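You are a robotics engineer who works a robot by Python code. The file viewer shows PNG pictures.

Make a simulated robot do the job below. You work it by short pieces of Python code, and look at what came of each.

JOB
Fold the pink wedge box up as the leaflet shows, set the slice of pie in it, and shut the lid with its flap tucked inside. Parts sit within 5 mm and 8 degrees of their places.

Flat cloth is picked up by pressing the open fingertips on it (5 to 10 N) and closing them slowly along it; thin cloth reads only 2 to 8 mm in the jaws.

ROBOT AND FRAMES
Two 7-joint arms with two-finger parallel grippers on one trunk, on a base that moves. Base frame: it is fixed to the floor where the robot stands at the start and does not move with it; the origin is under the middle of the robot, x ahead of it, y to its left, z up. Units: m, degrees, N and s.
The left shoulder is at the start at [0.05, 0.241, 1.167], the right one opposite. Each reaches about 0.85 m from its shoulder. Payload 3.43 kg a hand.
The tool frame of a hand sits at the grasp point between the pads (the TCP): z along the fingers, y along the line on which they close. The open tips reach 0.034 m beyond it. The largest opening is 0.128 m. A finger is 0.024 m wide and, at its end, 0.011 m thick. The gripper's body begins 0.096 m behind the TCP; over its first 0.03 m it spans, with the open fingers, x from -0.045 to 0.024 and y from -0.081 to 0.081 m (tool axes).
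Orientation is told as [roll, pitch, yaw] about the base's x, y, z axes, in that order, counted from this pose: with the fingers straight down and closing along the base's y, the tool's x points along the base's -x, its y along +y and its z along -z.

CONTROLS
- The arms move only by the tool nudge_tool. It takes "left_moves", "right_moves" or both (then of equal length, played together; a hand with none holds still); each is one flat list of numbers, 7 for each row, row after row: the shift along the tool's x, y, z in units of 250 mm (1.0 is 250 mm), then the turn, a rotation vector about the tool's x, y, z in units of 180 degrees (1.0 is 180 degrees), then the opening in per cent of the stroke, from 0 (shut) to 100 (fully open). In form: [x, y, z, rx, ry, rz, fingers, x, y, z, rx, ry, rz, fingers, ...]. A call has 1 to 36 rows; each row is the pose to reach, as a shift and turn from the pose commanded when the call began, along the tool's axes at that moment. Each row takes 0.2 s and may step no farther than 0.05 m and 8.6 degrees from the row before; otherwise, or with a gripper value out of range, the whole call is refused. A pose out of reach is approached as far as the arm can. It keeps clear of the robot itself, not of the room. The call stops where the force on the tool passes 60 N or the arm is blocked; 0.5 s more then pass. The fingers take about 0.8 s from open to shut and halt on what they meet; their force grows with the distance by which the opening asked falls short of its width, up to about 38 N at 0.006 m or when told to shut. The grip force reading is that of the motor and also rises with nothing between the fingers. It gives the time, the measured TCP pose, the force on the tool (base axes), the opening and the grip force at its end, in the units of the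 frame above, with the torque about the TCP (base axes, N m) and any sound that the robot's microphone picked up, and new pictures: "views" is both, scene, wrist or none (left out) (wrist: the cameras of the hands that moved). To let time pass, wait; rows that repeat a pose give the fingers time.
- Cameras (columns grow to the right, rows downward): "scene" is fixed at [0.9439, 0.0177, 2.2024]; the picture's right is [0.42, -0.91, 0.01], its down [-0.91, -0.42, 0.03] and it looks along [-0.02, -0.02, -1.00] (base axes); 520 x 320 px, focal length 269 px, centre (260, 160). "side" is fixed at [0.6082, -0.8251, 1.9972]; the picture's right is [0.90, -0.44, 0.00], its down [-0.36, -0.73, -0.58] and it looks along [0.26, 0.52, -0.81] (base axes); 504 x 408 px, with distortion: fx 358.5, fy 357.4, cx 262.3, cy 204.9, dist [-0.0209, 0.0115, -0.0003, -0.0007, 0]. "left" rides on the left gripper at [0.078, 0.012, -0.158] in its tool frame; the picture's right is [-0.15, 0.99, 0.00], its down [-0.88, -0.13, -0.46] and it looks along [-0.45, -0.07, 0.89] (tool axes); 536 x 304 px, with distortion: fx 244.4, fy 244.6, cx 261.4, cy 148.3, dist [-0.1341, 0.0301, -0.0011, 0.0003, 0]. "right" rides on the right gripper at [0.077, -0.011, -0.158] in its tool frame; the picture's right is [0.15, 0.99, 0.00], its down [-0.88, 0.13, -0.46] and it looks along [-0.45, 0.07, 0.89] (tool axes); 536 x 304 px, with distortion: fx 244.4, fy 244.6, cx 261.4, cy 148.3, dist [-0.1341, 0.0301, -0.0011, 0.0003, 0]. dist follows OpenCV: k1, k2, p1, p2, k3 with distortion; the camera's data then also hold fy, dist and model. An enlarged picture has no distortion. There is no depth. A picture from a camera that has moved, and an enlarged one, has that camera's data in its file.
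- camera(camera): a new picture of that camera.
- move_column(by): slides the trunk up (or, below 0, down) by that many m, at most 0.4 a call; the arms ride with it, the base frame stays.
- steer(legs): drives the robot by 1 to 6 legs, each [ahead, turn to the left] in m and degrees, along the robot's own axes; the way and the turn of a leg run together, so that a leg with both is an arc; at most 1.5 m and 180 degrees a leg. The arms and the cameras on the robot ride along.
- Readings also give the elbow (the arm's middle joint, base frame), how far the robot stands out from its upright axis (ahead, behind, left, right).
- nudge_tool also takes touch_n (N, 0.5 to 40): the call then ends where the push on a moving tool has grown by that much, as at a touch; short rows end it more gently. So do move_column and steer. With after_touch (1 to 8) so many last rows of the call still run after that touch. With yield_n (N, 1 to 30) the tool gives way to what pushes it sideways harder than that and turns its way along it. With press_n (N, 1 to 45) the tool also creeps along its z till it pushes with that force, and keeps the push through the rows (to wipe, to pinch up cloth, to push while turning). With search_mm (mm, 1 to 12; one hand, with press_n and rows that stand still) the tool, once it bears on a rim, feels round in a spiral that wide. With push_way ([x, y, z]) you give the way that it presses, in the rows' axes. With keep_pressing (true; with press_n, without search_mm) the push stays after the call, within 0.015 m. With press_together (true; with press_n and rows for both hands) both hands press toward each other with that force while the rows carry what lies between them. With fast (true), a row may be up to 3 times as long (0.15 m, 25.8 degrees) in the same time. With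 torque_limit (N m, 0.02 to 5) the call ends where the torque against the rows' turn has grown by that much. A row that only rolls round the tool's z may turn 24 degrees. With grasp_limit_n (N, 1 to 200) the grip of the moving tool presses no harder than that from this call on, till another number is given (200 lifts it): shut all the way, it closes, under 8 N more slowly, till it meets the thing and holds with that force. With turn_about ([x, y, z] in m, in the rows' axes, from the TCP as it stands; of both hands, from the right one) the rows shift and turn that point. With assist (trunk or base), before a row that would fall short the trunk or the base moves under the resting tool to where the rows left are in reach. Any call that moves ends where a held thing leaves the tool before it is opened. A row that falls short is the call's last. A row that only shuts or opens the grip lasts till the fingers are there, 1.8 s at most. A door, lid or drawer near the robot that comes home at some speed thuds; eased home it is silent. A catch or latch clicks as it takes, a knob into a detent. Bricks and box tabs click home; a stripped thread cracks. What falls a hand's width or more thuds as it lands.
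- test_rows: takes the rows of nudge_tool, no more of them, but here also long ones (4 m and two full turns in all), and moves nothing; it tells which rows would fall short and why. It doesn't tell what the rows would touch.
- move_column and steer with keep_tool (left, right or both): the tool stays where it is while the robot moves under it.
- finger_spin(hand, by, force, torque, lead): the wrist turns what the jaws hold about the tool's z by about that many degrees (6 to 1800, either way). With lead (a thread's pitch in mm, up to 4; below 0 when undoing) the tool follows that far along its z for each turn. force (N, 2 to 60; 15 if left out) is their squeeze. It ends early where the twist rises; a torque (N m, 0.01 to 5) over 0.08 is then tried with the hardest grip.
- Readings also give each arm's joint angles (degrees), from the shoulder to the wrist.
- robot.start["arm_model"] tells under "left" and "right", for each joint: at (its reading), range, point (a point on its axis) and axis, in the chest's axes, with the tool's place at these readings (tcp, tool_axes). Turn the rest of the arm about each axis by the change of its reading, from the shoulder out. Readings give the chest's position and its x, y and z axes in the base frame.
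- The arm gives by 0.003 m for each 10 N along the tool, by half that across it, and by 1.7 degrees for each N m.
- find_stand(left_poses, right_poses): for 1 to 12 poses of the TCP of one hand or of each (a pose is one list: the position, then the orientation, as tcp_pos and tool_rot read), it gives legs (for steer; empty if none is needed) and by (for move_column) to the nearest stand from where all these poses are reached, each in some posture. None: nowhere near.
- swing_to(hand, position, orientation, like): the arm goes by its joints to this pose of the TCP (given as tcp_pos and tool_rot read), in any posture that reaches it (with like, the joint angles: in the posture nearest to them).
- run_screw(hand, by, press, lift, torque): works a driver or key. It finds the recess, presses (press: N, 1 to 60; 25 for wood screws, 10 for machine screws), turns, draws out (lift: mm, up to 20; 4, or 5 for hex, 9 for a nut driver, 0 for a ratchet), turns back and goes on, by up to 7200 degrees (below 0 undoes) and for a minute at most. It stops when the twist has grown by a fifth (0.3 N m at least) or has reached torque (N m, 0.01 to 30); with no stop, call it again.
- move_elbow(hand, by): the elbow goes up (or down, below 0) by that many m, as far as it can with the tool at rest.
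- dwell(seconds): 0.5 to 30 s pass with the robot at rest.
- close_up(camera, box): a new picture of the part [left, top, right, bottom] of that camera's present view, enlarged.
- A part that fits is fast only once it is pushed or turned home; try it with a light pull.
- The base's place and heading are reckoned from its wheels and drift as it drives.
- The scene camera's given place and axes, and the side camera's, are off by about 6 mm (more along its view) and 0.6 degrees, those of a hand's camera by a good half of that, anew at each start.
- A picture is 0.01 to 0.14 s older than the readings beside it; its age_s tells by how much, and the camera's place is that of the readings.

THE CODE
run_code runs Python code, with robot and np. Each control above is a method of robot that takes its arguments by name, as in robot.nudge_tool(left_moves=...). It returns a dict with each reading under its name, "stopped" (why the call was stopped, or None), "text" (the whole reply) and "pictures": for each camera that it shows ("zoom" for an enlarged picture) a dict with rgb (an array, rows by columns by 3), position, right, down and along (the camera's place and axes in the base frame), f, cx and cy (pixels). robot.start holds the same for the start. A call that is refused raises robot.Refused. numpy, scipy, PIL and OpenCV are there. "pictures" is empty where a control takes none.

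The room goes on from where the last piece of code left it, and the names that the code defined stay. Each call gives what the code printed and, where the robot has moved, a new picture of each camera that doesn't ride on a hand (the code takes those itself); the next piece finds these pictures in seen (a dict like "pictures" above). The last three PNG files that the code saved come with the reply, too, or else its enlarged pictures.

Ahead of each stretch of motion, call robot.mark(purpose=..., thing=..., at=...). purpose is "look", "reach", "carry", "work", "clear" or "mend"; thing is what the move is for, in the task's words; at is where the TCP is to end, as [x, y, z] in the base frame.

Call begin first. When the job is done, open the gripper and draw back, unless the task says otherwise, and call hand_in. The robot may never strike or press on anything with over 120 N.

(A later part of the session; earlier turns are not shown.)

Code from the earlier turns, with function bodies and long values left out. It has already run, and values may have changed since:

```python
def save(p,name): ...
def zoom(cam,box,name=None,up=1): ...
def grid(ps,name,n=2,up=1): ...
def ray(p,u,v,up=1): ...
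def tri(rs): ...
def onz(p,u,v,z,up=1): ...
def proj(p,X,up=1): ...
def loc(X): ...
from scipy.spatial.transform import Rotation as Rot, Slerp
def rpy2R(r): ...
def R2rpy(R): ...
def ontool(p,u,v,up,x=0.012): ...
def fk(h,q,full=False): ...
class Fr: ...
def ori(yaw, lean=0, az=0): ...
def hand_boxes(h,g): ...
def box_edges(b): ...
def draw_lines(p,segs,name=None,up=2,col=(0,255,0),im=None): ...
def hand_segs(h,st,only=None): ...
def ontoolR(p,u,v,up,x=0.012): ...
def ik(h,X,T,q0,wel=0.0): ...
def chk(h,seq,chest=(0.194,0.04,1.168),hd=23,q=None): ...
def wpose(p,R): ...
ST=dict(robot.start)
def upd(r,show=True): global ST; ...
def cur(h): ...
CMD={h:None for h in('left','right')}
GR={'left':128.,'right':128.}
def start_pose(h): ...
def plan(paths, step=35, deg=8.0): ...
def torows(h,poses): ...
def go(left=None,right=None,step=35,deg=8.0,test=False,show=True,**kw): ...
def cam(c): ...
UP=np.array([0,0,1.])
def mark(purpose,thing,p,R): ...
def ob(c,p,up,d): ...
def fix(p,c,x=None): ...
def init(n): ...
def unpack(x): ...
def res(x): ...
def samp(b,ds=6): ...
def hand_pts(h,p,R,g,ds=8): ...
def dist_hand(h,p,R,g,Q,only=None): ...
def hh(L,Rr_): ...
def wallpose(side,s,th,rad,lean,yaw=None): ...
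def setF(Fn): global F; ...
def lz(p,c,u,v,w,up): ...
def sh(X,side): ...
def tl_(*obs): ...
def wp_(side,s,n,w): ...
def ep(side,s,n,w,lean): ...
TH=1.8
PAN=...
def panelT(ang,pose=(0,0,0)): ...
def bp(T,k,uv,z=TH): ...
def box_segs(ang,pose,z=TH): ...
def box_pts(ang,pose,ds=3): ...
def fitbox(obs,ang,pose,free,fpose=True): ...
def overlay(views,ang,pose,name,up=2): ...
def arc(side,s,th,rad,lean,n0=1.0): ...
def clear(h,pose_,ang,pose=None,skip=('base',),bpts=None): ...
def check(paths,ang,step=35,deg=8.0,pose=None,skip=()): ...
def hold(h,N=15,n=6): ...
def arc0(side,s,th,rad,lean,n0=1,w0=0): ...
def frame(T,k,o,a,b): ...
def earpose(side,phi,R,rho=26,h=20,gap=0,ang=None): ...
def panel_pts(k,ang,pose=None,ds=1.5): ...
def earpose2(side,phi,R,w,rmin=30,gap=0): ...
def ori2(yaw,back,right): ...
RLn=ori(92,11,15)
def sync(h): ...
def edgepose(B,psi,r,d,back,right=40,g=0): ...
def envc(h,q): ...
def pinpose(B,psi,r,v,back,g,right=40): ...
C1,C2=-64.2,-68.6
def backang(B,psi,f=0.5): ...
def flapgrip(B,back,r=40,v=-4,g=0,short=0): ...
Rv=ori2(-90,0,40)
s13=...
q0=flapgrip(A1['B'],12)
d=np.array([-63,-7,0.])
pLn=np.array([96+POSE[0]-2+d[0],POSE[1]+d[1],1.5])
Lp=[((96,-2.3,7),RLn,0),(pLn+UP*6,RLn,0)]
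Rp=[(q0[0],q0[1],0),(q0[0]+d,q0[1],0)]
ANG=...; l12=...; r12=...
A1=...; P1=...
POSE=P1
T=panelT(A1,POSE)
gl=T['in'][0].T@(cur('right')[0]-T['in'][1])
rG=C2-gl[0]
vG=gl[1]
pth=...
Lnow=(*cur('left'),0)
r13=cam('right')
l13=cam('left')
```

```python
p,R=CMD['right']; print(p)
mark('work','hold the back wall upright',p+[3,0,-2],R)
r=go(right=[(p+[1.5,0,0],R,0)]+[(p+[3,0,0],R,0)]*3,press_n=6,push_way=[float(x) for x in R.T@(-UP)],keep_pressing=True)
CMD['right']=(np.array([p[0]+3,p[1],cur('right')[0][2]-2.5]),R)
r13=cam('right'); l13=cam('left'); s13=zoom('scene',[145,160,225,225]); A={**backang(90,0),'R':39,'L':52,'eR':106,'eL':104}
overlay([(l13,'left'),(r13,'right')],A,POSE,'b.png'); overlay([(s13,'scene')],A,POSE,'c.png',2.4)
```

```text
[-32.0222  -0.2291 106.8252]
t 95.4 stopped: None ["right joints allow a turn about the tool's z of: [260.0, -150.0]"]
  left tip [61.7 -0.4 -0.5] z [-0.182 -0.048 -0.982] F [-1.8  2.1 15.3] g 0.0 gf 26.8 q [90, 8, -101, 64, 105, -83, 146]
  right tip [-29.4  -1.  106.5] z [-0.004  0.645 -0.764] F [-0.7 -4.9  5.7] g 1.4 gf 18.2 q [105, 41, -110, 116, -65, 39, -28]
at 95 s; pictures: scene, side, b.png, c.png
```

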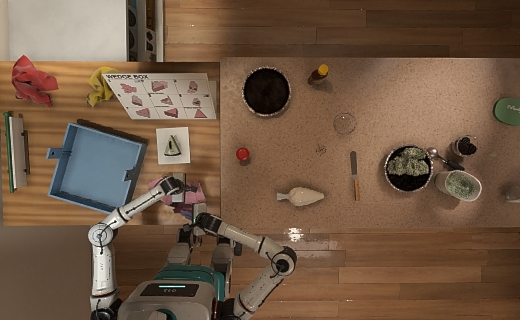

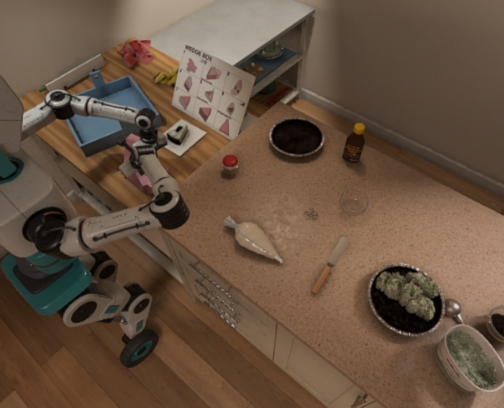

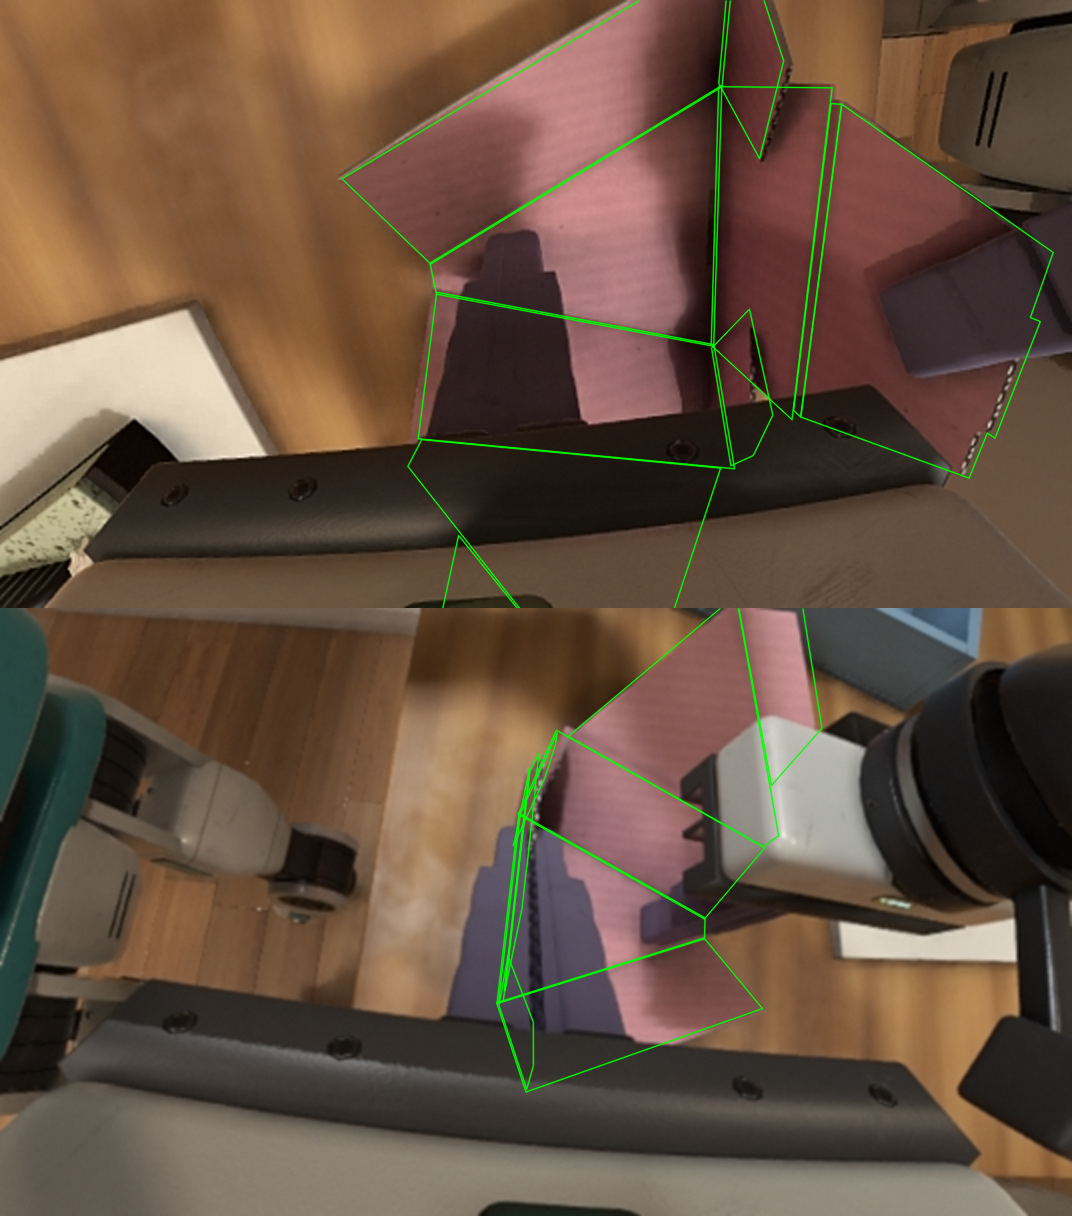

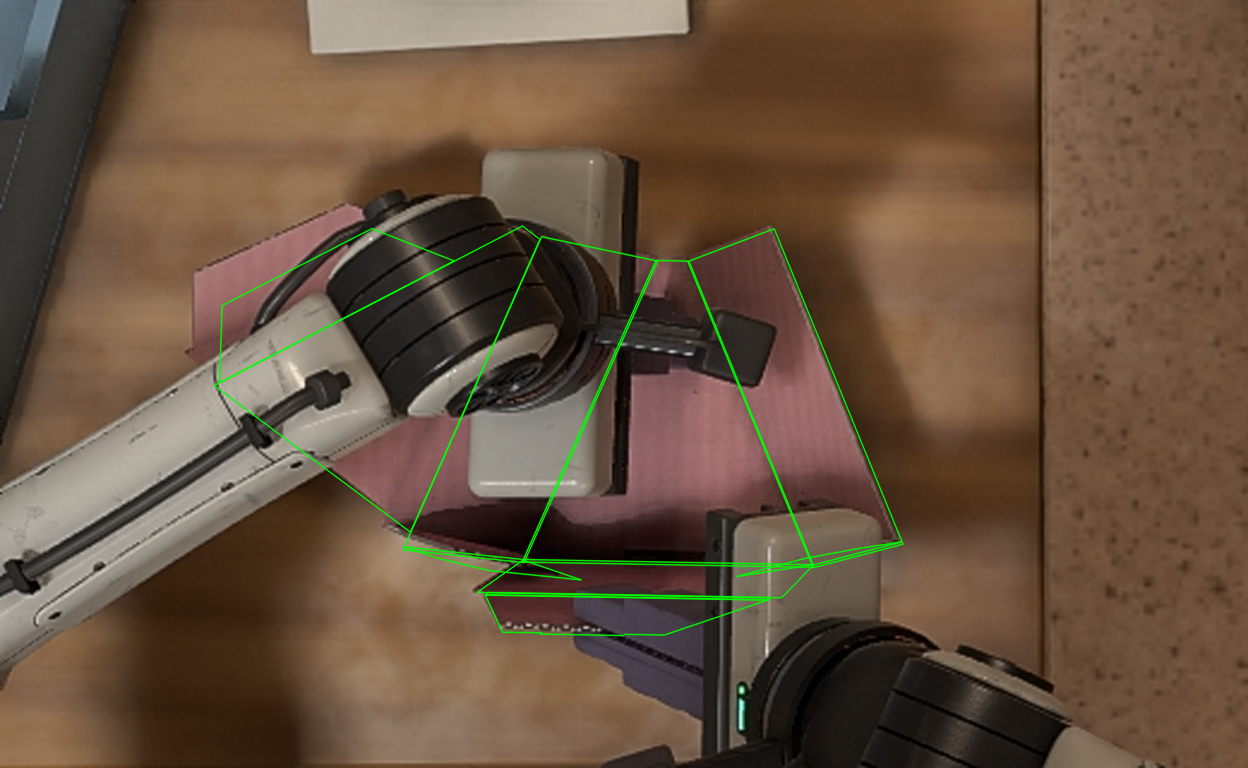

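```python
ANG,POSE=fitbox([(l13,'left',2,'base',(0,62),(712,345)),(l13,'left',2,'base',(0,-62),(721,87)),(l13,'left',2,'base',(130,-7),(430,263)),(l13,'left',2,'R',(154.4,-64.7),(340,179)),(r13,'right',2,'L',(24.2,119.2),(569,726-608)),
 (s13,'scene',2.4,'lid',(113,195),(187,350)),(s13,'scene',2.4,'L',(24.2,119.2),(385,524)),(s13,'scene',2.4,'flap',(168.9,134.4),(347,203)),(s13,'scene',2.4,'flap',(146.2,192.1),(195,272)),(s13,'scene',2.4,'R',(154.4,-64.7),(772,229)),(s13,'scene',2.4,'base',(130,-7),(688,262))],{**A,'L':40,'lid':0},POSE,['R','L','lid'])
T=panelT(ANG,POSE); print([bp(T,'flap',uv).round() for uv in PAN['flap'][2]],bp(T,'lid',(160.2,72.4)).round(),bp(T,'R',(154.4,-64.7)).round())
PP={k:panel_pts(k,{},(0,0,0),3) for k in PAN}
def ppts(ks,ang,pose=None):
    T=panelT(ang,POSE if pose is None else pose); return np.vstack([PP[k]@T[k][0].T+T[k][1] for k in ks])
def pushed(q,side,t0,h='left',ang=None):
    ks=['R'] if side=='R' else ['L','lid','flap']
    for t in np.arange(t0,112,1.):
        d=dist_hand(h,np.array(q[0],float),q[1],q[2],ppts(ks,{**(ang or ANG),side:t}))
        if d[0]>=0: break
    return round(float(t)),d
def bx(u,v,w): return np.array([POSE[0],POSE[1],0])+Rot.from_euler('z',POSE[2],degrees=True).apply([u,v,w])
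def oriL(yaw,fwd,left): return ori2(yaw,-fwd,-left)
Lp=[(bx(98,0,20),RLn,0),(bx(135,8,28),oriL(75,7,5),0),(bx(180,40,30),oriL(45,3,5),20),(bx(188,66,16),oriL(10,2,4),100),(bx(178,72,8),oriL(0,2,4),128),(bx(156,70,6),oriL(0,2,4),128),
 (bx(150,48,24),oriL(0,2,3),128),(bx(141,27,40),oriL(0,2,2),128),(bx(130,4,52),oriL(0,3,1),128),(bx(120,-18,56),oriL(0,5,0),128),(bx(117,-22,40),oriL(0,9,0),120),(bx(120,-18,14),oriL(0,11,0),108),
 (bx(120,-12,20),oriL(0,11,0),90),(bx(119,-7,30),oriL(0,11,0),74),(bx(119,-2,36),oriL(0,11,0),58),(bx(119,0,34),oriL(0,11,0),46),(bx(119,0,3),oriL(0,11,0),44)]
def sim(Lp,step=20):
    tl,tr=ANG['L'],ANG['R']; Rnow=(*cur('right'),GR['right'])
    for q in plan({'left':Lp},step)['left']:
        tl,dl=pushed(q,'L',tl); tr,dr=pushed(q,'R',tr); print(q[0].round(),round(q[2]),'L',tl,dl,'R',tr,dr,hh(q,Rnow))
sim(Lp); go(left=Lp,step=20,test=True)
```

```text
{'R': 39.4, 'L': 27.5, 'eL': 104.0, 'eR': 106.0, 'B': 90.0, 'strip': 0.0, 'in': 0.0, 'lid': 12.5} [-31.4   1.5  -0. ] res 2.1
[array([ 70., 165.,  96.]), array([101., 162., 104.]), array([128., 114.,  76.]), array([112.,  88.,  51.])] [125.  65.  37.] [117. -50.  41.]
[64.  1.  7.] 0 L 28 (7.1, 'tipm') R 39 (7.8, 'tipm') (27.7, 'body', 'cam')
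[67.  1. 20.] 0 L 28 (17.4, 'tipm') R 39 (17.2, 'tipm') (29.4, 'body', 'cam')
[79.  4. 23.] 0 L 28 (16.6, 'tipm') R 39 (18.0, 'tipm') (28.1, 'body', 'cam')
[91.  7. 25.] 0 L 28 (15.8, 'tipm') R 39 (18.8, 'tipm') (26.7, 'body', 'cam')
[104.   9.  28.] 0 L 28 (16.9, 'tipp') R 39 (22.8, 'tipm') (25.9, 'body', 'cam')
[115.  17.  28.] 5 L 28 (12.3, 'tipp') R 39 (31.4, 'tipm') (25.3, 'body', 'cam')
[126.  25.  29.] 10 L 28 (7.8, 'tipp') R 39 (41.4, 'tipp') (35.6, 'body', 'cam')
[137.  33.  30.] 15 L 28 (10.3, 'tipp') R 39 (52.6, 'tipp') (49.9, 'body', 'cam')
[149.  41.  30.] 20 L 28 (11.1, 'tipp') R 39 (64.9, 'tipm') (62.5, 'body', 'cam')
[150.  47.  27.] 36 L 28 (1.3, 'tipp') R 39 (66.9, 'tipm') (67.2, 'body', 'cam')
[152.  52.  24.] 52 L 28 (4.6, 'tipp') R 39 (67.1, 'tipm') (76.6, 'body', 'cam')
[153.  57.  22.] 68 L 28 (2.8, 'finp') R 39 (65.4, 'tipm') (89.5, 'body', 'cam')
[155.  62.  19.] 84 L 28 (1.6, 'finp') R 39 (62.2, 'tipm') (104.6, 'body', 'cam')
[157.  67.  16.] 100 L 28 (10.8, 'finp') R 39 (57.5, 'tipm') (118.6, 'finp', 'cam')
[152.  70.  12.] 114 L 28 (15.9, 'finp') R 39 (46.9, 'tipm') (120.6, 'finp', 'cam')
[147.  73.   8.] 128 L 28 (21.9, 'finp') R 39 (35.5, 'tipm') (117.1, 'body', 'body')
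[136.  72.   7.] 128 L 28 (12.1, 'finp') R 39 (25.4, 'tipm') (108.8, 'body', 'body')
[125.  71.   6.] 128 L 28 (2.3, 'finp') R 39 (15.9, 'tipm') (101.0, 'body', 'body')
[122.  60.  15.] 128 L 33 (0.3, 'finp') R 39 (10.8, 'tipm') (88.6, 'body', 'body')
[119.  49.  24.] 128 L 39 (0.5, 'finp') R 39 (8.6, 'tipm') (76.9, 'body', 'body')
[114.  39.  32.] 128 L 45 (0.5, 'finp') R 39 (6.9, 'tipm') (65.2, 'body', 'body')
[110.  28.  40.] 128 L 51 (1.4, 'finp') R 39 (5.3, 'tipm') (54.4, 'body', 'body')
[104.  17.  46.] 128 L 56 (0.0, 'finp') R 39 (7.6, 'tipm') (45.0, 'body', 'body')
[99.  5. 52.] 128 L 62 (1.2, 'finp') R 39 (13.3, 'tipm') (38.4, 'body', 'body')
[94. -6. 54.] 128 L 67 (1.7, 'finp') R 39 (16.1, 'tipm') (35.5, 'body', 'body')
[ 89. -17.  56.] 128 L 72 (2.2, 'finp') R 39 (20.8, 'tipm') (32.0, 'body', 'body')
[ 86. -21.  40.] 120 L 74 (2.0, 'tipp') R 39 (10.4, 'tipm') (35.4, 'body', 'wrist')
[ 87. -19.  27.] 114 L 74 (2.7, 'tipp') R 39 (6.9, 'tipm') (38.1, 'body', 'wrist')
[ 89. -17.  14.] 108 L 74 (3.5, 'finp') R 39 (3.9, 'tipm') (40.3, 'body', 'cam')
[ 89. -11.  20.] 90 L 74 (0.3, 'tipp') R 52 (0.4, 'tipm') (44.0, 'body', 'wrist')
[88. -6. 30.] 74 L 78 (0.7, 'tipp') R 66 (0.8, 'tipm') (46.0, 'body', 'wrist')
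[88. -1. 36.] 58 L 81 (0.8, 'tipp') R 77 (0.1, 'tipm') (49.8, 'body', 'wrist')
[88.  1. 34.] 46 L 84 (0.5, 'tipp') R 84 (0.6, 'tipm') (50.1, 'body', 'wrist')
[88.  1. 18.] 45 L 84 (1.2, 'tipp') R 84 (1.2, 'tipm') (47.8, 'body', 'wrist')
[88.  1.  3.] 44 L 84 (1.9, 'finp') R 84 (1.9, 'finm') (49.8, 'body', 'wrist')
35 rows: every row is in reach
at 95 s; pictures: scene, side
```

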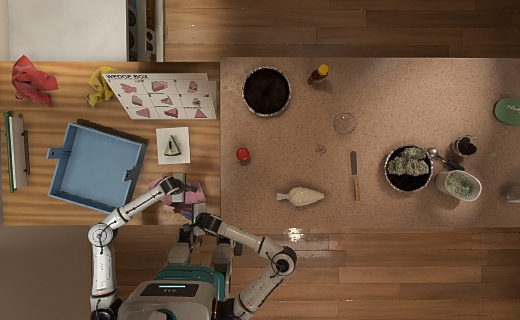

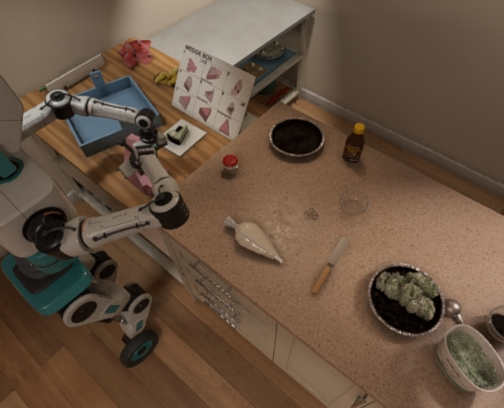

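```python
Lp1=[(bx(96,-1,20),RLn,0),(bx(145,3,28),oriL(78,6,5),0),(bx(192,32,30),oriL(45,2,5),15),(bx(196,62,20),oriL(12,1,4),100),(bx(186,72,14),oriL(0,2,4),128)]
for A_ in (ANG,{**ANG,'L':42,'lid':-3},{**ANG,'L':56,'lid':-3}):
    Q=ppts(['L','lid','flap'],A_); print(min(dist_hand('left',*q,Q) for q in plan({'left':Lp1},25)['left']))
mark('reach','side walls of the box',*Lp1[-1][:2])
go(left=Lp1,step=25)
print(cur('left')[0]-CMD['left'][0])
r14=cam('right'); l14=cam('left'); s14=zoom('scene',[145,160,225,225])
overlay([(l14,'left'),(r14,'right')],ANG,POSE,'b.png'); overlay([(s14,'scene')],ANG,POSE,'c.png',2.4)
```

```text
(6.8, 'finp')
(7.8, 'tipm')
(6.6, 'tipp')
t 99.1 stopped: None ["left joints allow a turn about the tool's z of: [210.0, -130.0]"]
  left tip [155.5  70.1  11.9] z [-0.035 -0.07  -0.997] F [-2.8 -2.7  2.6] g 127.4 gf 0.1 q [89, 13, -98, 54, 98, -82, 41]
  right tip [-29.5  -0.   88.5] z [-0.004  0.645 -0.764] F [ 0.9  1.  -0.6] g 1.4 gf 18.8 q [103, 40, -111, 116, -67, 37, -28]
[ 0.8987 -3.2267 -2.0965]
at 99 s; pictures: scene, side, b.png, c.png
```

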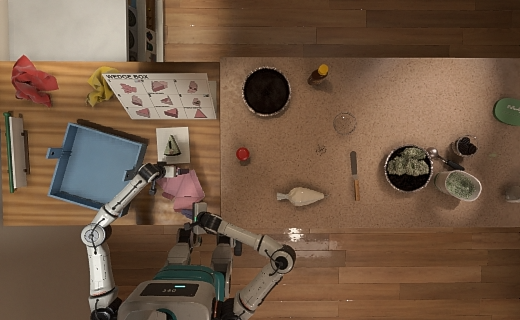

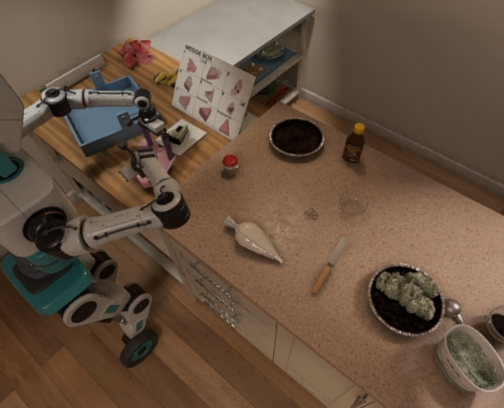

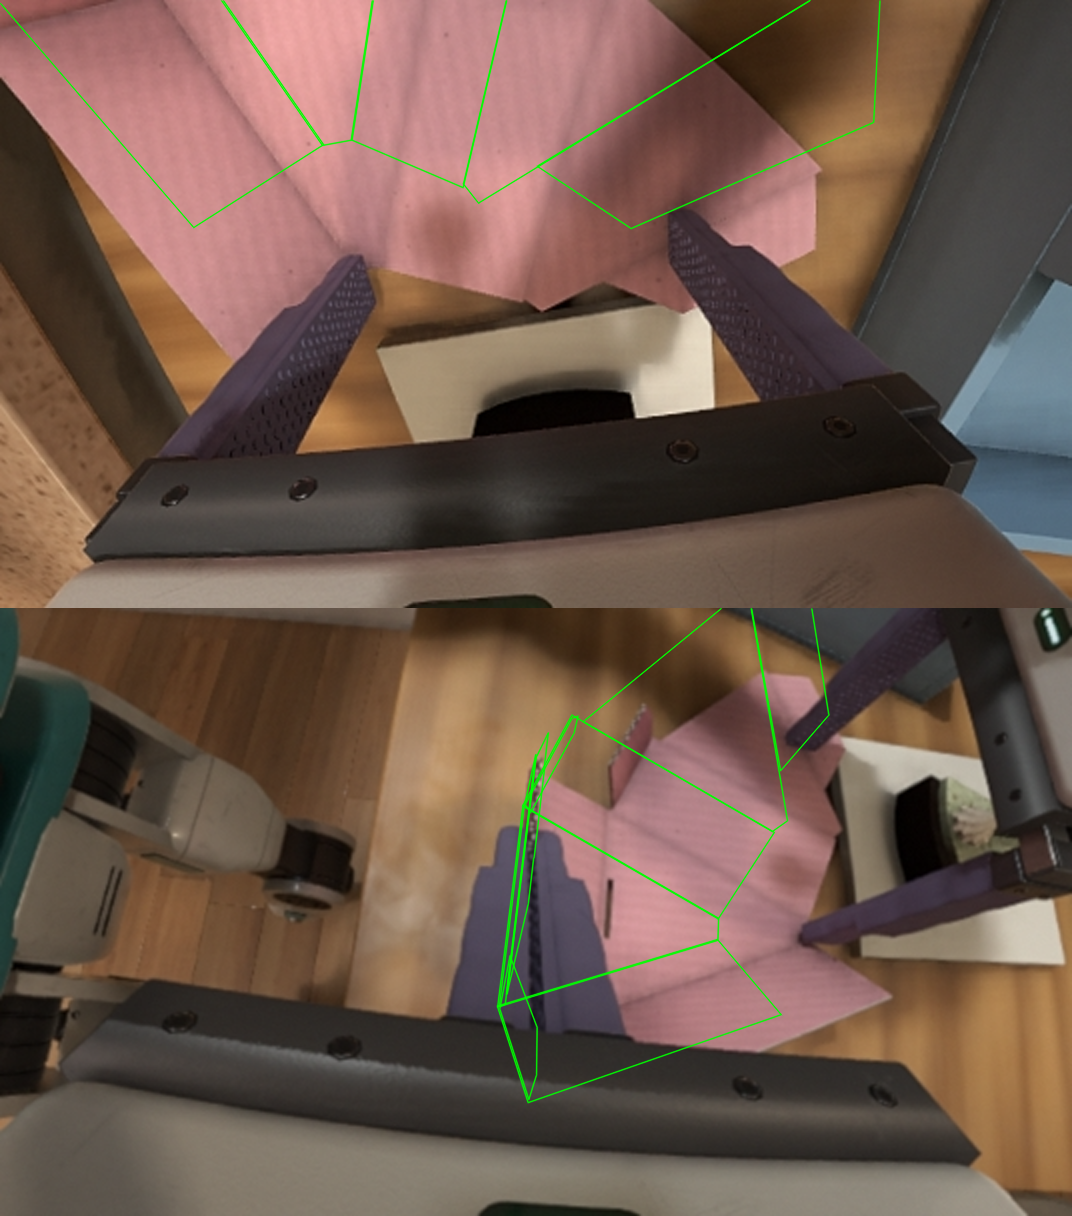

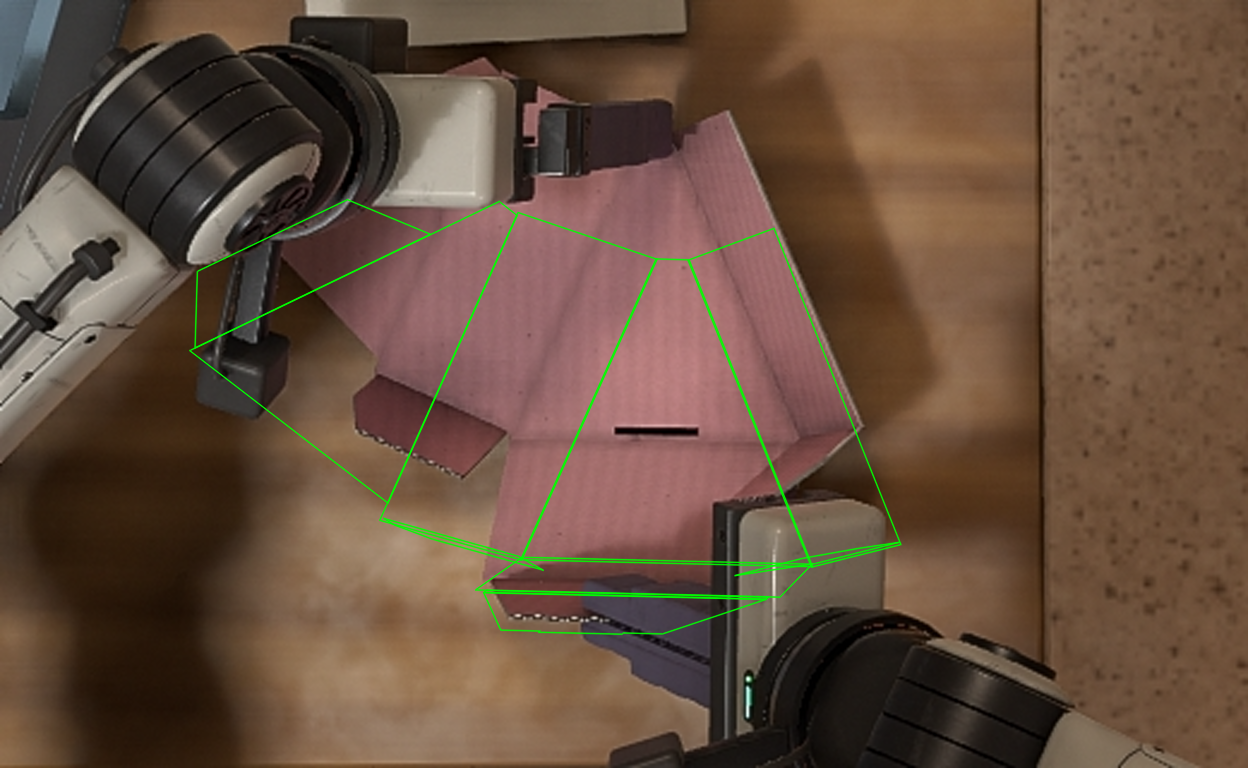

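```python
sync('right'); pr0=cur('right')[0]
mark('mend','pink wedge box',(172,72,48),oriL(0,0,4))
go(left=[((157,73,32),oriL(0,1,4),128),((172,72,48),oriL(0,0,4),128),((172,72,50),oriL(0,0,4),128)],right=[(pr0,Rv,0),(pr0+[-22,0,-3],ori2(-90,10,40),0),(pr0+[-48,0,-7],ori2(-90,24,40),0)],step=14)
r14=cam('right'); l14=cam('left'); s14=zoom('scene',[145,160,225,225]); d14=zoom('side',[105,135,190,205])
grid([l14,r14],'a.png',1,2); grid([s14],'b.png',1,2.4); grid([d14],'c.png',1,2)
```

```text
t 100.9 stopped: None ["left joints allow a turn about the tool's z of: [210.0, -130.0]", "right joints allow a turn about the tool's z of: [220.0, -230.0]"]
  left tip [171.4  71.3  45.8] z [-0.001 -0.075 -0.997] F [-0.   1.   0.6] g 127.8 gf 0.0 q [92, 12, -96, 52, 98, -84, 40]
  right tip [-77.4   0.   80.6] z [ 0.304  0.646 -0.7  ] F [-0.5 -0.7 -0.2] g 1.4 gf 18.6 q [102, 44, -116, 142, -137, 39, 22]
at 101 s; pictures: scene, side, a.png, b.png, c.png
```

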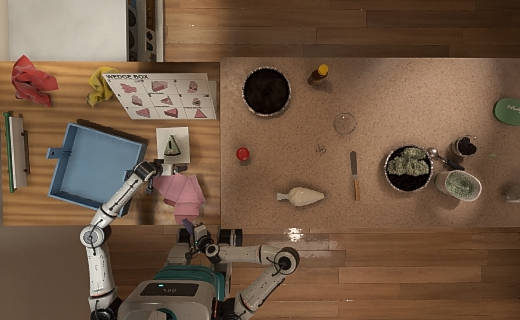

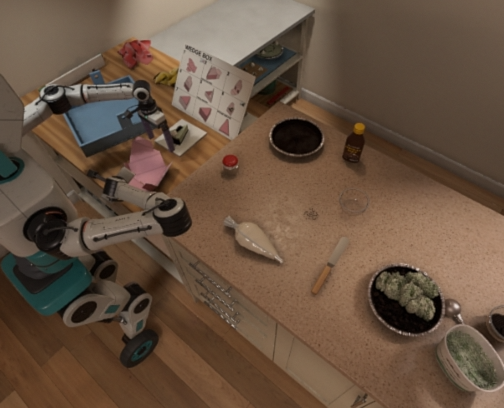

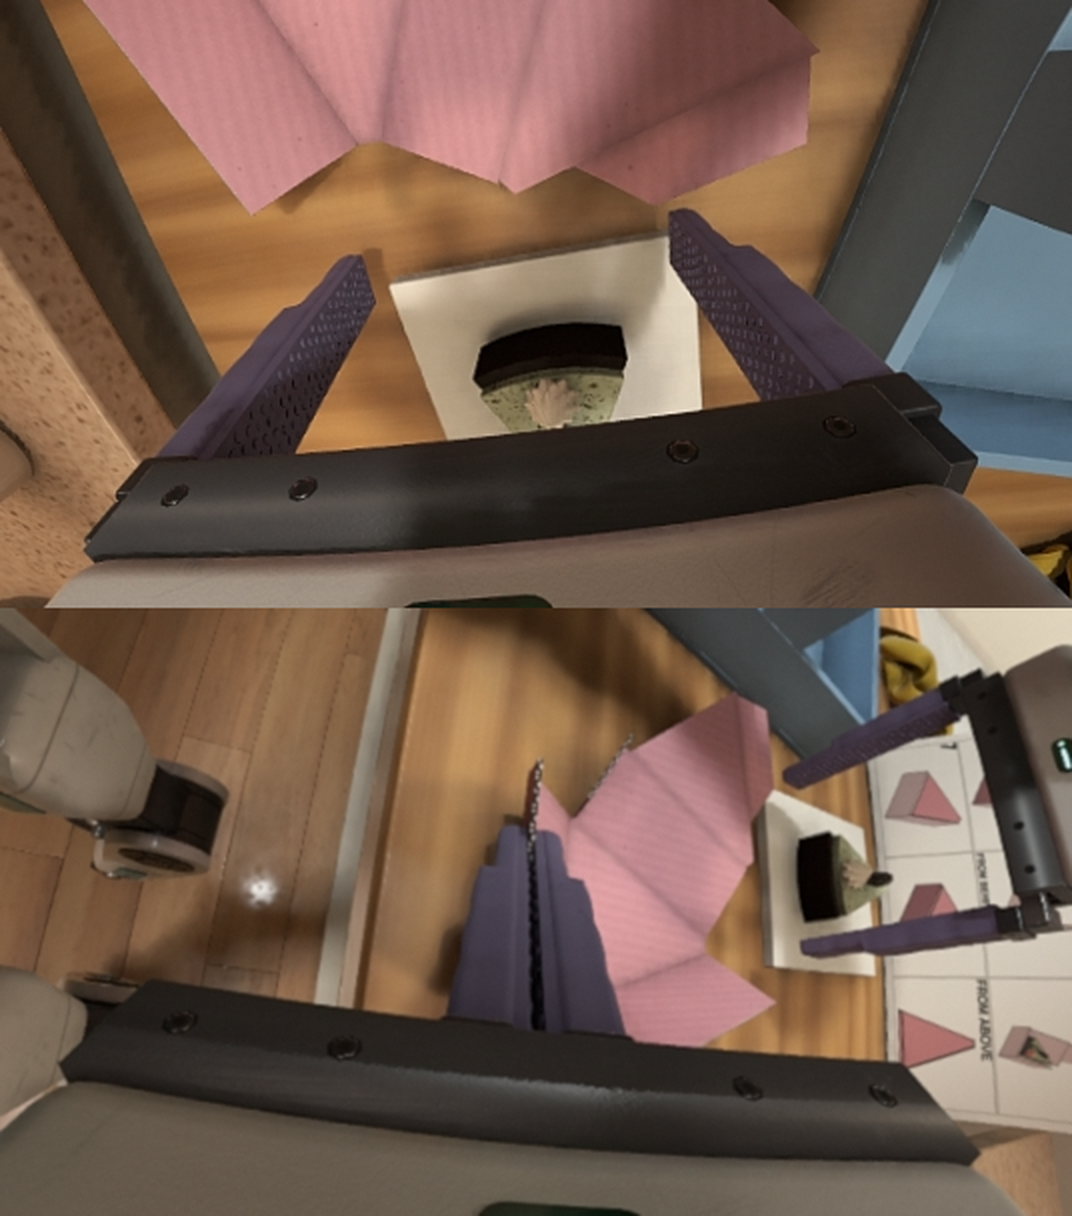

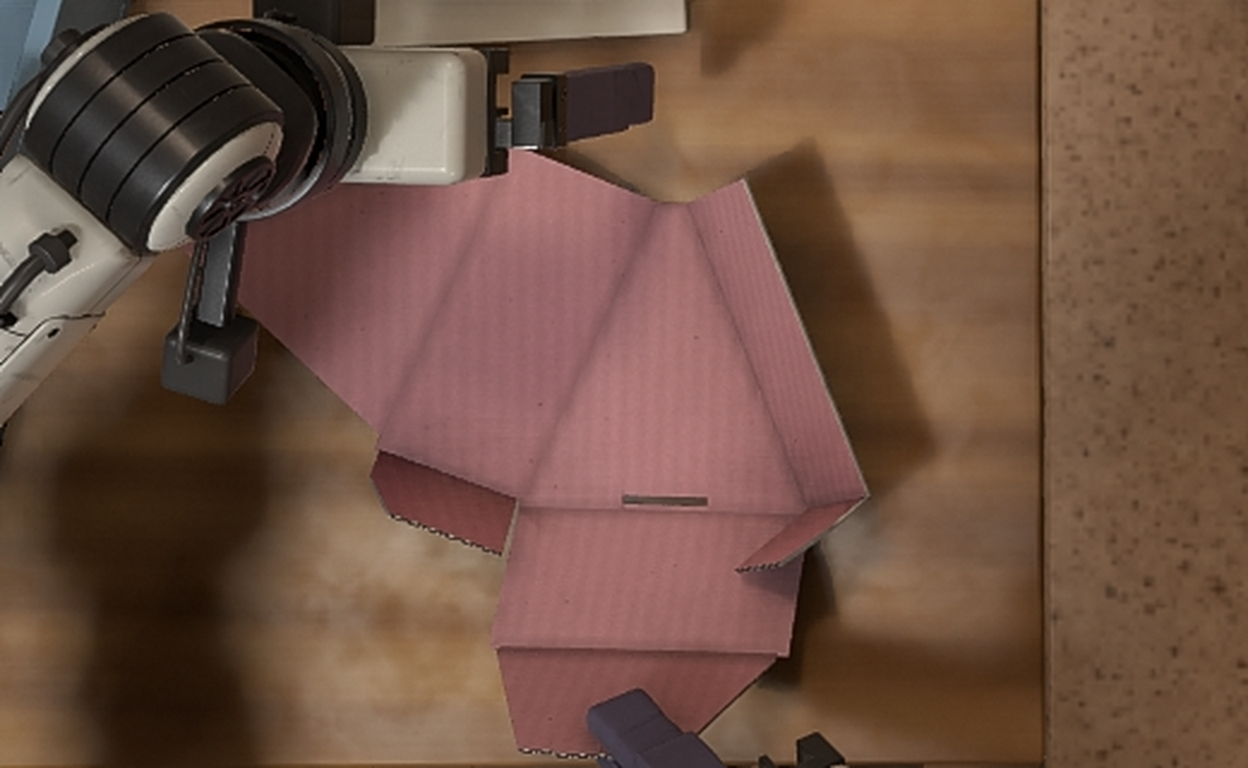

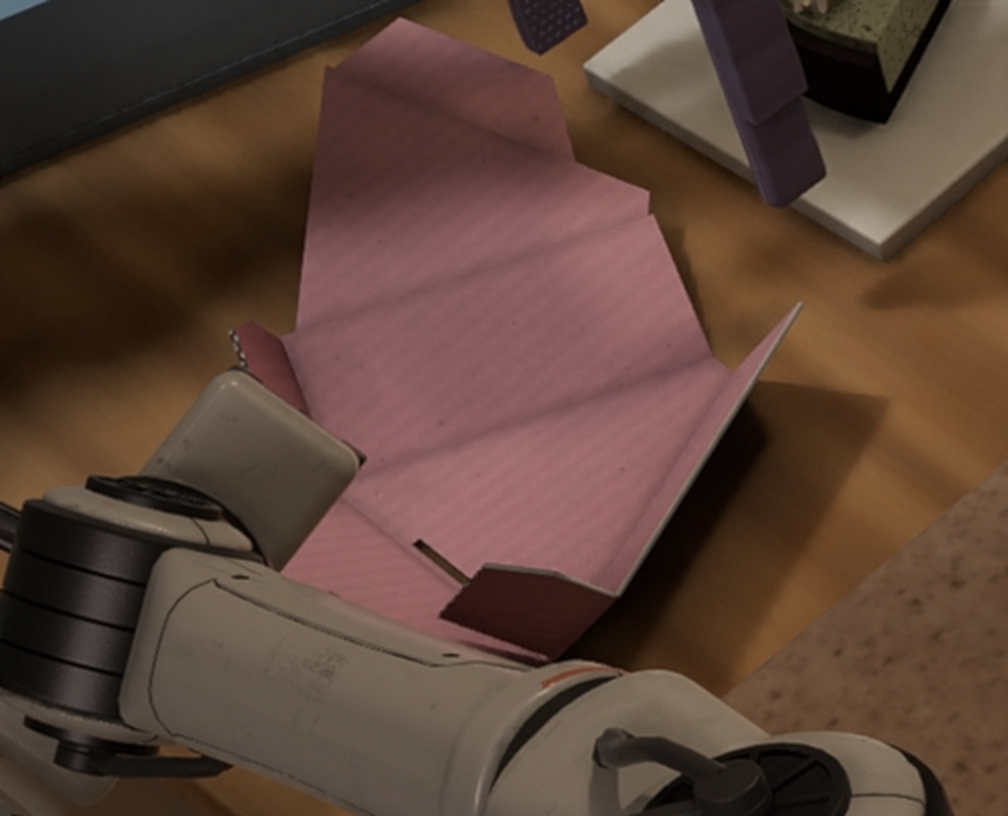

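```python
def panelT(ang,pose=(0,0,0)):
    T={}
    for k,(par,hg,_) in PAN.items():
        if par is None:
            Rz=Rot.from_euler('z',pose[2],degrees=True).as_matrix(); Ry=Rot.from_euler('y',ang.get('pitch',0),degrees=True).as_matrix(); a=np.array([130.,0,0])
            T[k]=(Rz@Ry,np.array([pose[0],pose[1],0.])+Rz@(a-Ry@a))
        else:
            a=np.array([*hg[0],TH/2]);b=np.array([*hg[1],TH/2]); Ri=Rot.from_rotvec((b-a)/np.linalg.norm(b-a)*np.radians(ang.get(k,0))).as_matrix()
            Rp,tp=T[par]; T[k]=(Rp@Ri,Rp@(a-Ri@a)+tp)
    return T
S_=lambda k,uv,px:(s14,'scene',2.4,k,uv,px); D_=lambda k,uv,px:(d14,'side',2,k,uv,px); L_=lambda k,uv,px:(l14,'left',2,k,uv,px); R_=lambda k,uv,px:(r14,'right',2,k,uv,(px[0],px[1]-608))
ANG,POSE=fitbox([S_('base',(130,7),(656,202)),S_('base',(130,-7),(689,203)),S_('R',(154.4,-64.7),(744,180)),S_('R',(24.4,-119.7),(866,496)),S_('B',(-65,61.6),(493,647)),S_('B',(-65,-61.6),(789,657)),S_('in',(-132,31),(520,750)),S_('eL',(-36.8,79.3),(502,552)),S_('eL',(-18.2,123.4),(390,514)),S_('eR',(-36.8,-79.3),(737,570)),S_('L',(24.2,119.2),(375,450)),
 D_('base',(130,7),(713,357)),D_('R',(154.4,-64.7),(799,303)),D_('R',(24.4,-119.7),(617,594)),D_('lid',(113,195),(326,67)),D_('flap',(146.2,192.1),(400,16)),D_('flap',(168.9,134.4),(551,77)),D_('lid',(160.2,72.4),(648,191)),D_('base',(5.2,17.8),(420,540)),
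 L_('R',(154.4,-64.7),(251,215)),L_('lid',(113,195),(820,50)),L_('flap',(146.2,192.1),(807,143)),L_('flap',(168.9,134.4),(656,206)),L_('lid',(160.2,72.4),(517,194)),L_('base',(130,-7),(357,144)),R_('in',(-132,31),(543,760)),R_('R',(154.4,-64.7),(774,1002))],
 {**backang(35,30),'L':17,'lid':0,'flap':15,'R':52,'eL':70,'eR':72,'pitch':2},(-8,2,0),['R','L','lid','flap','eL','eR','B','in','pitch'])
overlay([(l14,'left'),(r14,'right')],ANG,POSE,'b.png')
for b in (30,35,40,45):
    q=flapgrip(38,b,r=rG,v=vG); print(b,q[0].round()); go(right=[q],test=True); chk('right',[('g',q[0],q[1])],chest=np.array(ST['chest position']),q=ST['right_joint angles'])
```

```text
{'R': 50.0, 'L': 15.5, 'eL': 73.2, 'eR': 75.9, 'B': 28.5, 'strip': 15.0, 'in': 29.6, 'lid': 1.9, 'flap': -4.4, 'pitch': 0.5} [-7.4  2.4 -0.2] res 1.0
30 [-79.   2.  78.]
1 rows: every row is in reach
right g [  95.   43. -113.  142. -147.   44.   22.] err 12.1 elbow [-137. -456.  337.] wrist [-169. -169.  256.]
35 [-82.   2.  76.]
2 rows: right hand would fall short: row 2 (row 2: joint 4 at its end (1 is at the shoulder); short by 0.008 m and 7.0 degrees; the last pose is in reach with the trunk moved by 0.05 m; with assist the robot looks for a place from which the rows are in reach)
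right g [  89.   43. -111.  142. -155.   47.   21.] err 23.3 elbow [-136. -455.  312.] wrist [-176. -165.  241.]
40 [-85.   2.  74.]
2 rows: right hand would fall short: row 1, 2 (row 1: joint 4 at its end (1 is at the shoulder); short by 0.005 m and 4.0 degrees; the last pose is in reach with the trunk moved by 0.05 m; with assist the robot looks for a place from which the rows are in reach)
right g [  76.   44. -104.  142. -162.   52.   14.] err 32.1 elbow [-147. -459.  260.] wrist [-186. -163.  222.]
45 [-87.   2.  72.]
3 rows: right hand would fall short: row 1, 2, 3 (row 1: joint 4 at its end (1 is at the shoulder); short by 0.004 m and 3.0 degrees; the last pose is in reach with the trunk moved by 0.05 m; with assist the robot looks for a place from which the rows are in reach)
right g [  19.   36.  -55.  142. -162.   63.  -32.] err 37.6 elbow [-280. -426.   80.] wrist [-201. -162.  199.]
at 101 s; pictures: scene, side, b.png
```

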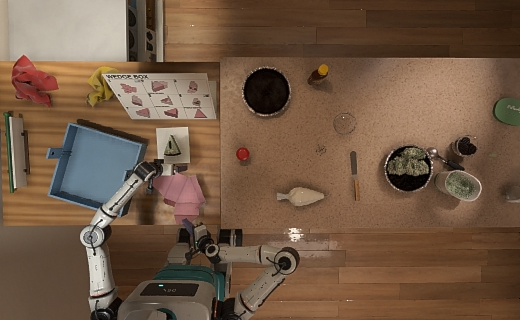

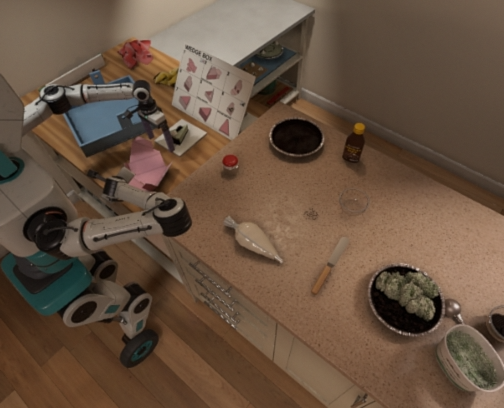

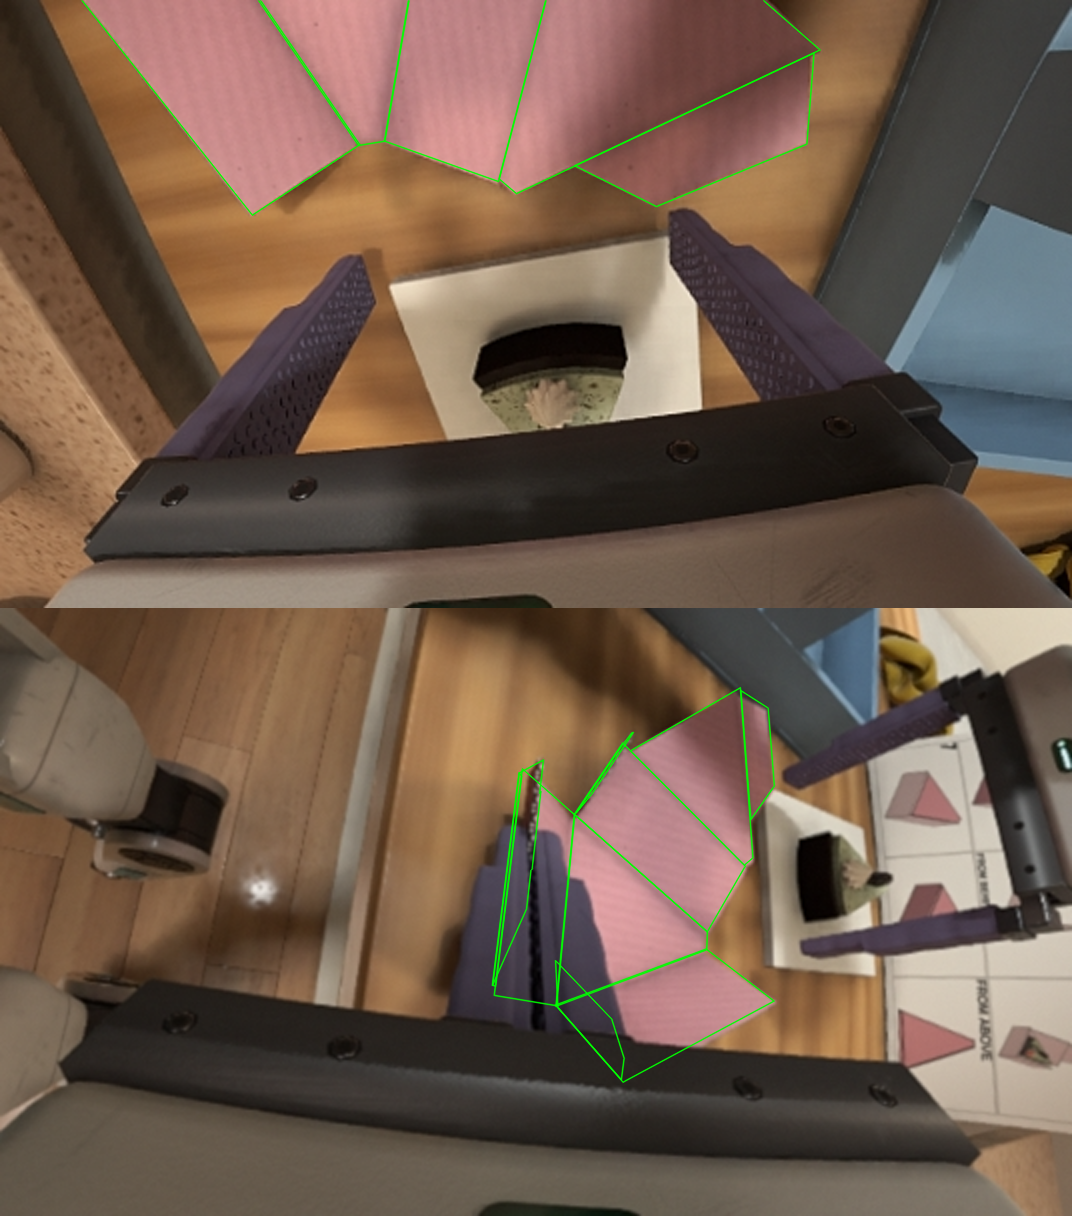

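```python
sync('right'); p,R=CMD['right']
mark('mend','back wall',p+[8,0,-15],R)
go(right=[(p+[1,0,-3],R,0),(p+[1,0,-3],R,46)],grasp_limit_n=200)
r15=cam('right'); s15=zoom('scene',[160,185,220,235]); grid([r15],'a.png',1,2); grid([s15],'b.png',1,2.4)
```

```text
t 102.6 stopped: None ["right joints allow a turn about the tool's z of: [220.0, -230.0]"]
  left tip [171.5  71.5  45.6] z [-0.001 -0.075 -0.997] F [-0.   0.2  0.2] g 127.8 gf 0.1 q [92, 12, -96, 52, 98, -84, 40]
  right tip [-78.7   0.8  77.9] z [ 0.303  0.645 -0.701] F [-0.3  0.2 -0.5] g 46.0 gf 0.1 q [101, 44, -116, 141, -137, 38, 22]
at 103 s; pictures: scene, side, a.png, b.png
```

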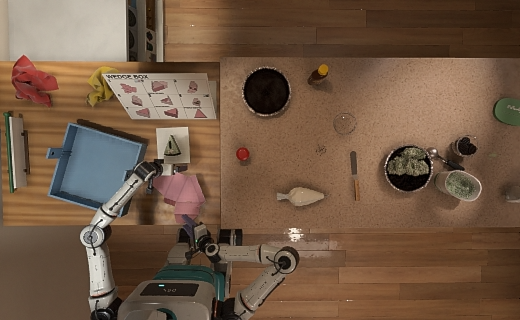

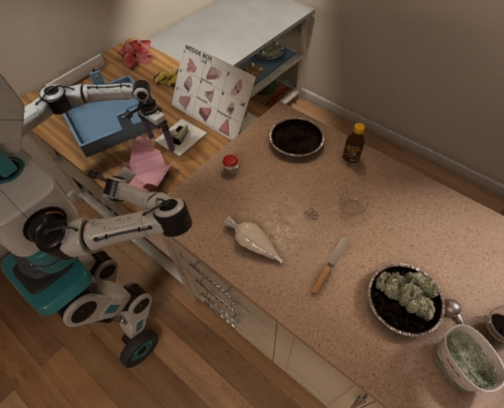

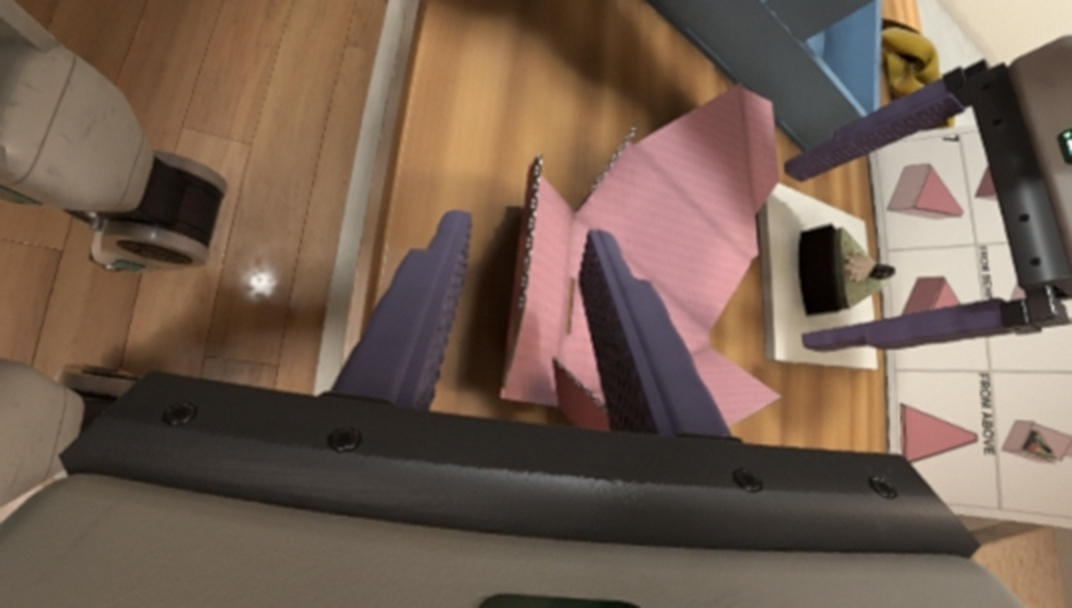

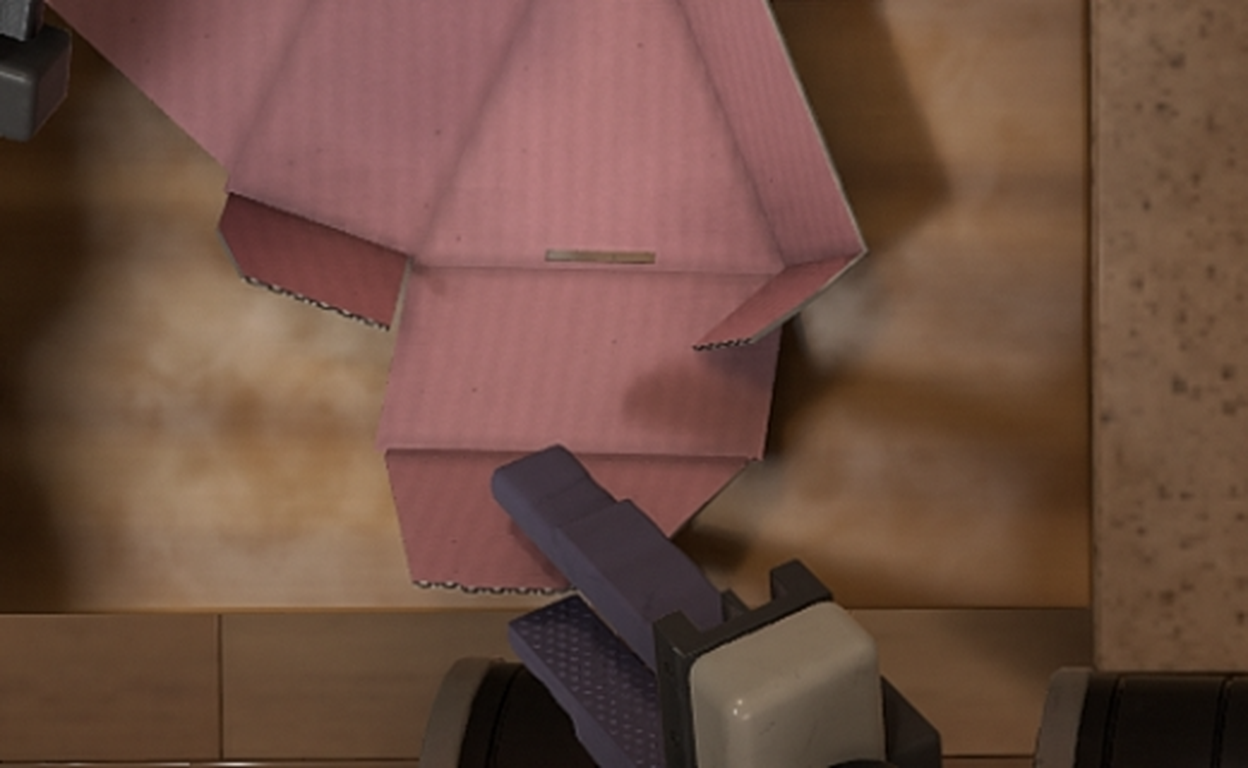

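```python
A1,POSE=fitbox([(s15,'scene',2.4,'B',(-65,61.6),(377,449)),(s15,'scene',2.4,'B',(-65,-61.6),(763,459)),(s15,'scene',2.4,'in',(-132,31),(413,581)),(s15,'scene',2.4,'base',(5.2,17.8),(546,250)),(s15,'scene',2.4,'base',(5.2,-17.8),(655,253)),(s15,'scene',2.4,'R',(24.4,-119.7),(863,251)),(r15,'right',2,'in',(-132,31),(543,156)),(r15,'right',2,'B',(-65,-61.6),(502,400)),(r15,'right',2,'R',(154.4,-64.7),(779,397))],{**ANG,'pitch':0,'B':32,'strip':17,'in':17},POSE,['B','in'])
ANG=A1; T=panelT(ANG,POSE); cr=bp(T,'B',(C1,4.5),TH/2); R=ori2(-90,28,40); fw=R[:,1]; dn=np.array([fw[2],0,-fw[0]])
pw=cr+fw*8+dn*18; print(cr,pw)
pth=[(cr+fw*5-dn*12,ori2(-90,27,40),30),(pw,R,25)]
check({'right':pth},ANG,step=15)
if go(right=pth,step=15,test=True).startswith('every'):
    mark('reach','back wall',pw,R)
    go(right=pth,step=15)
    r15=cam('right'); overlay([(r15,'right')],ANG,POSE,'a.png')
```

```text
{'R': 50.0, 'L': 15.5, 'eL': 73.2, 'eR': 75.9, 'B': 32.7, 'strip': 17.0, 'in': 19.3, 'lid': 1.9, 'flap': -4.4, 'pitch': 0.0} [-5.2 -0.1  0.5] res 1.5
[-59.292    3.9145  35.6135] [-43.7779   3.9145  23.4762]
0 ('right', (17.9, 'tipm', 'in')) (186.0, 'body', 'cam')
1 ('right', (13.6, 'tipm', 'in')) (184.7, 'body', 'cam')
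2 ('right', (9.3, 'tipm', 'in')) (184.0, 'body', 'cam')
3 ('right', (7.2, 'tipm', 'in')) (183.3, 'body', 'cam')
4 ('right', (5.3, 'tipm', 'in')) (183.1, 'body', 'cam')
5 ('right', (3.6, 'tipm', 'in')) (181.4, 'tipp', 'tipm')
6 rows: every row is in reach
t 104.3 stopped: None ["right joints allow a turn about the tool's z of: [230.0, -210.0]"]
  left tip [171.4  71.5  45.6] z [-0.001 -0.075 -0.997] F [-0.2  0.3  1.1] g 127.8 gf 0.0 q [92, 12, -96, 52, 98, -84, 40]
  right tip [-45.9   2.1  23.8] z [ 0.353  0.642 -0.681] F [-0.4 -0.5 -0.4] g 26.6 gf 0.2 q [89, 42, -117, 134, -152, 37, 21]
at 104 s; pictures: scene, side, a.png
```

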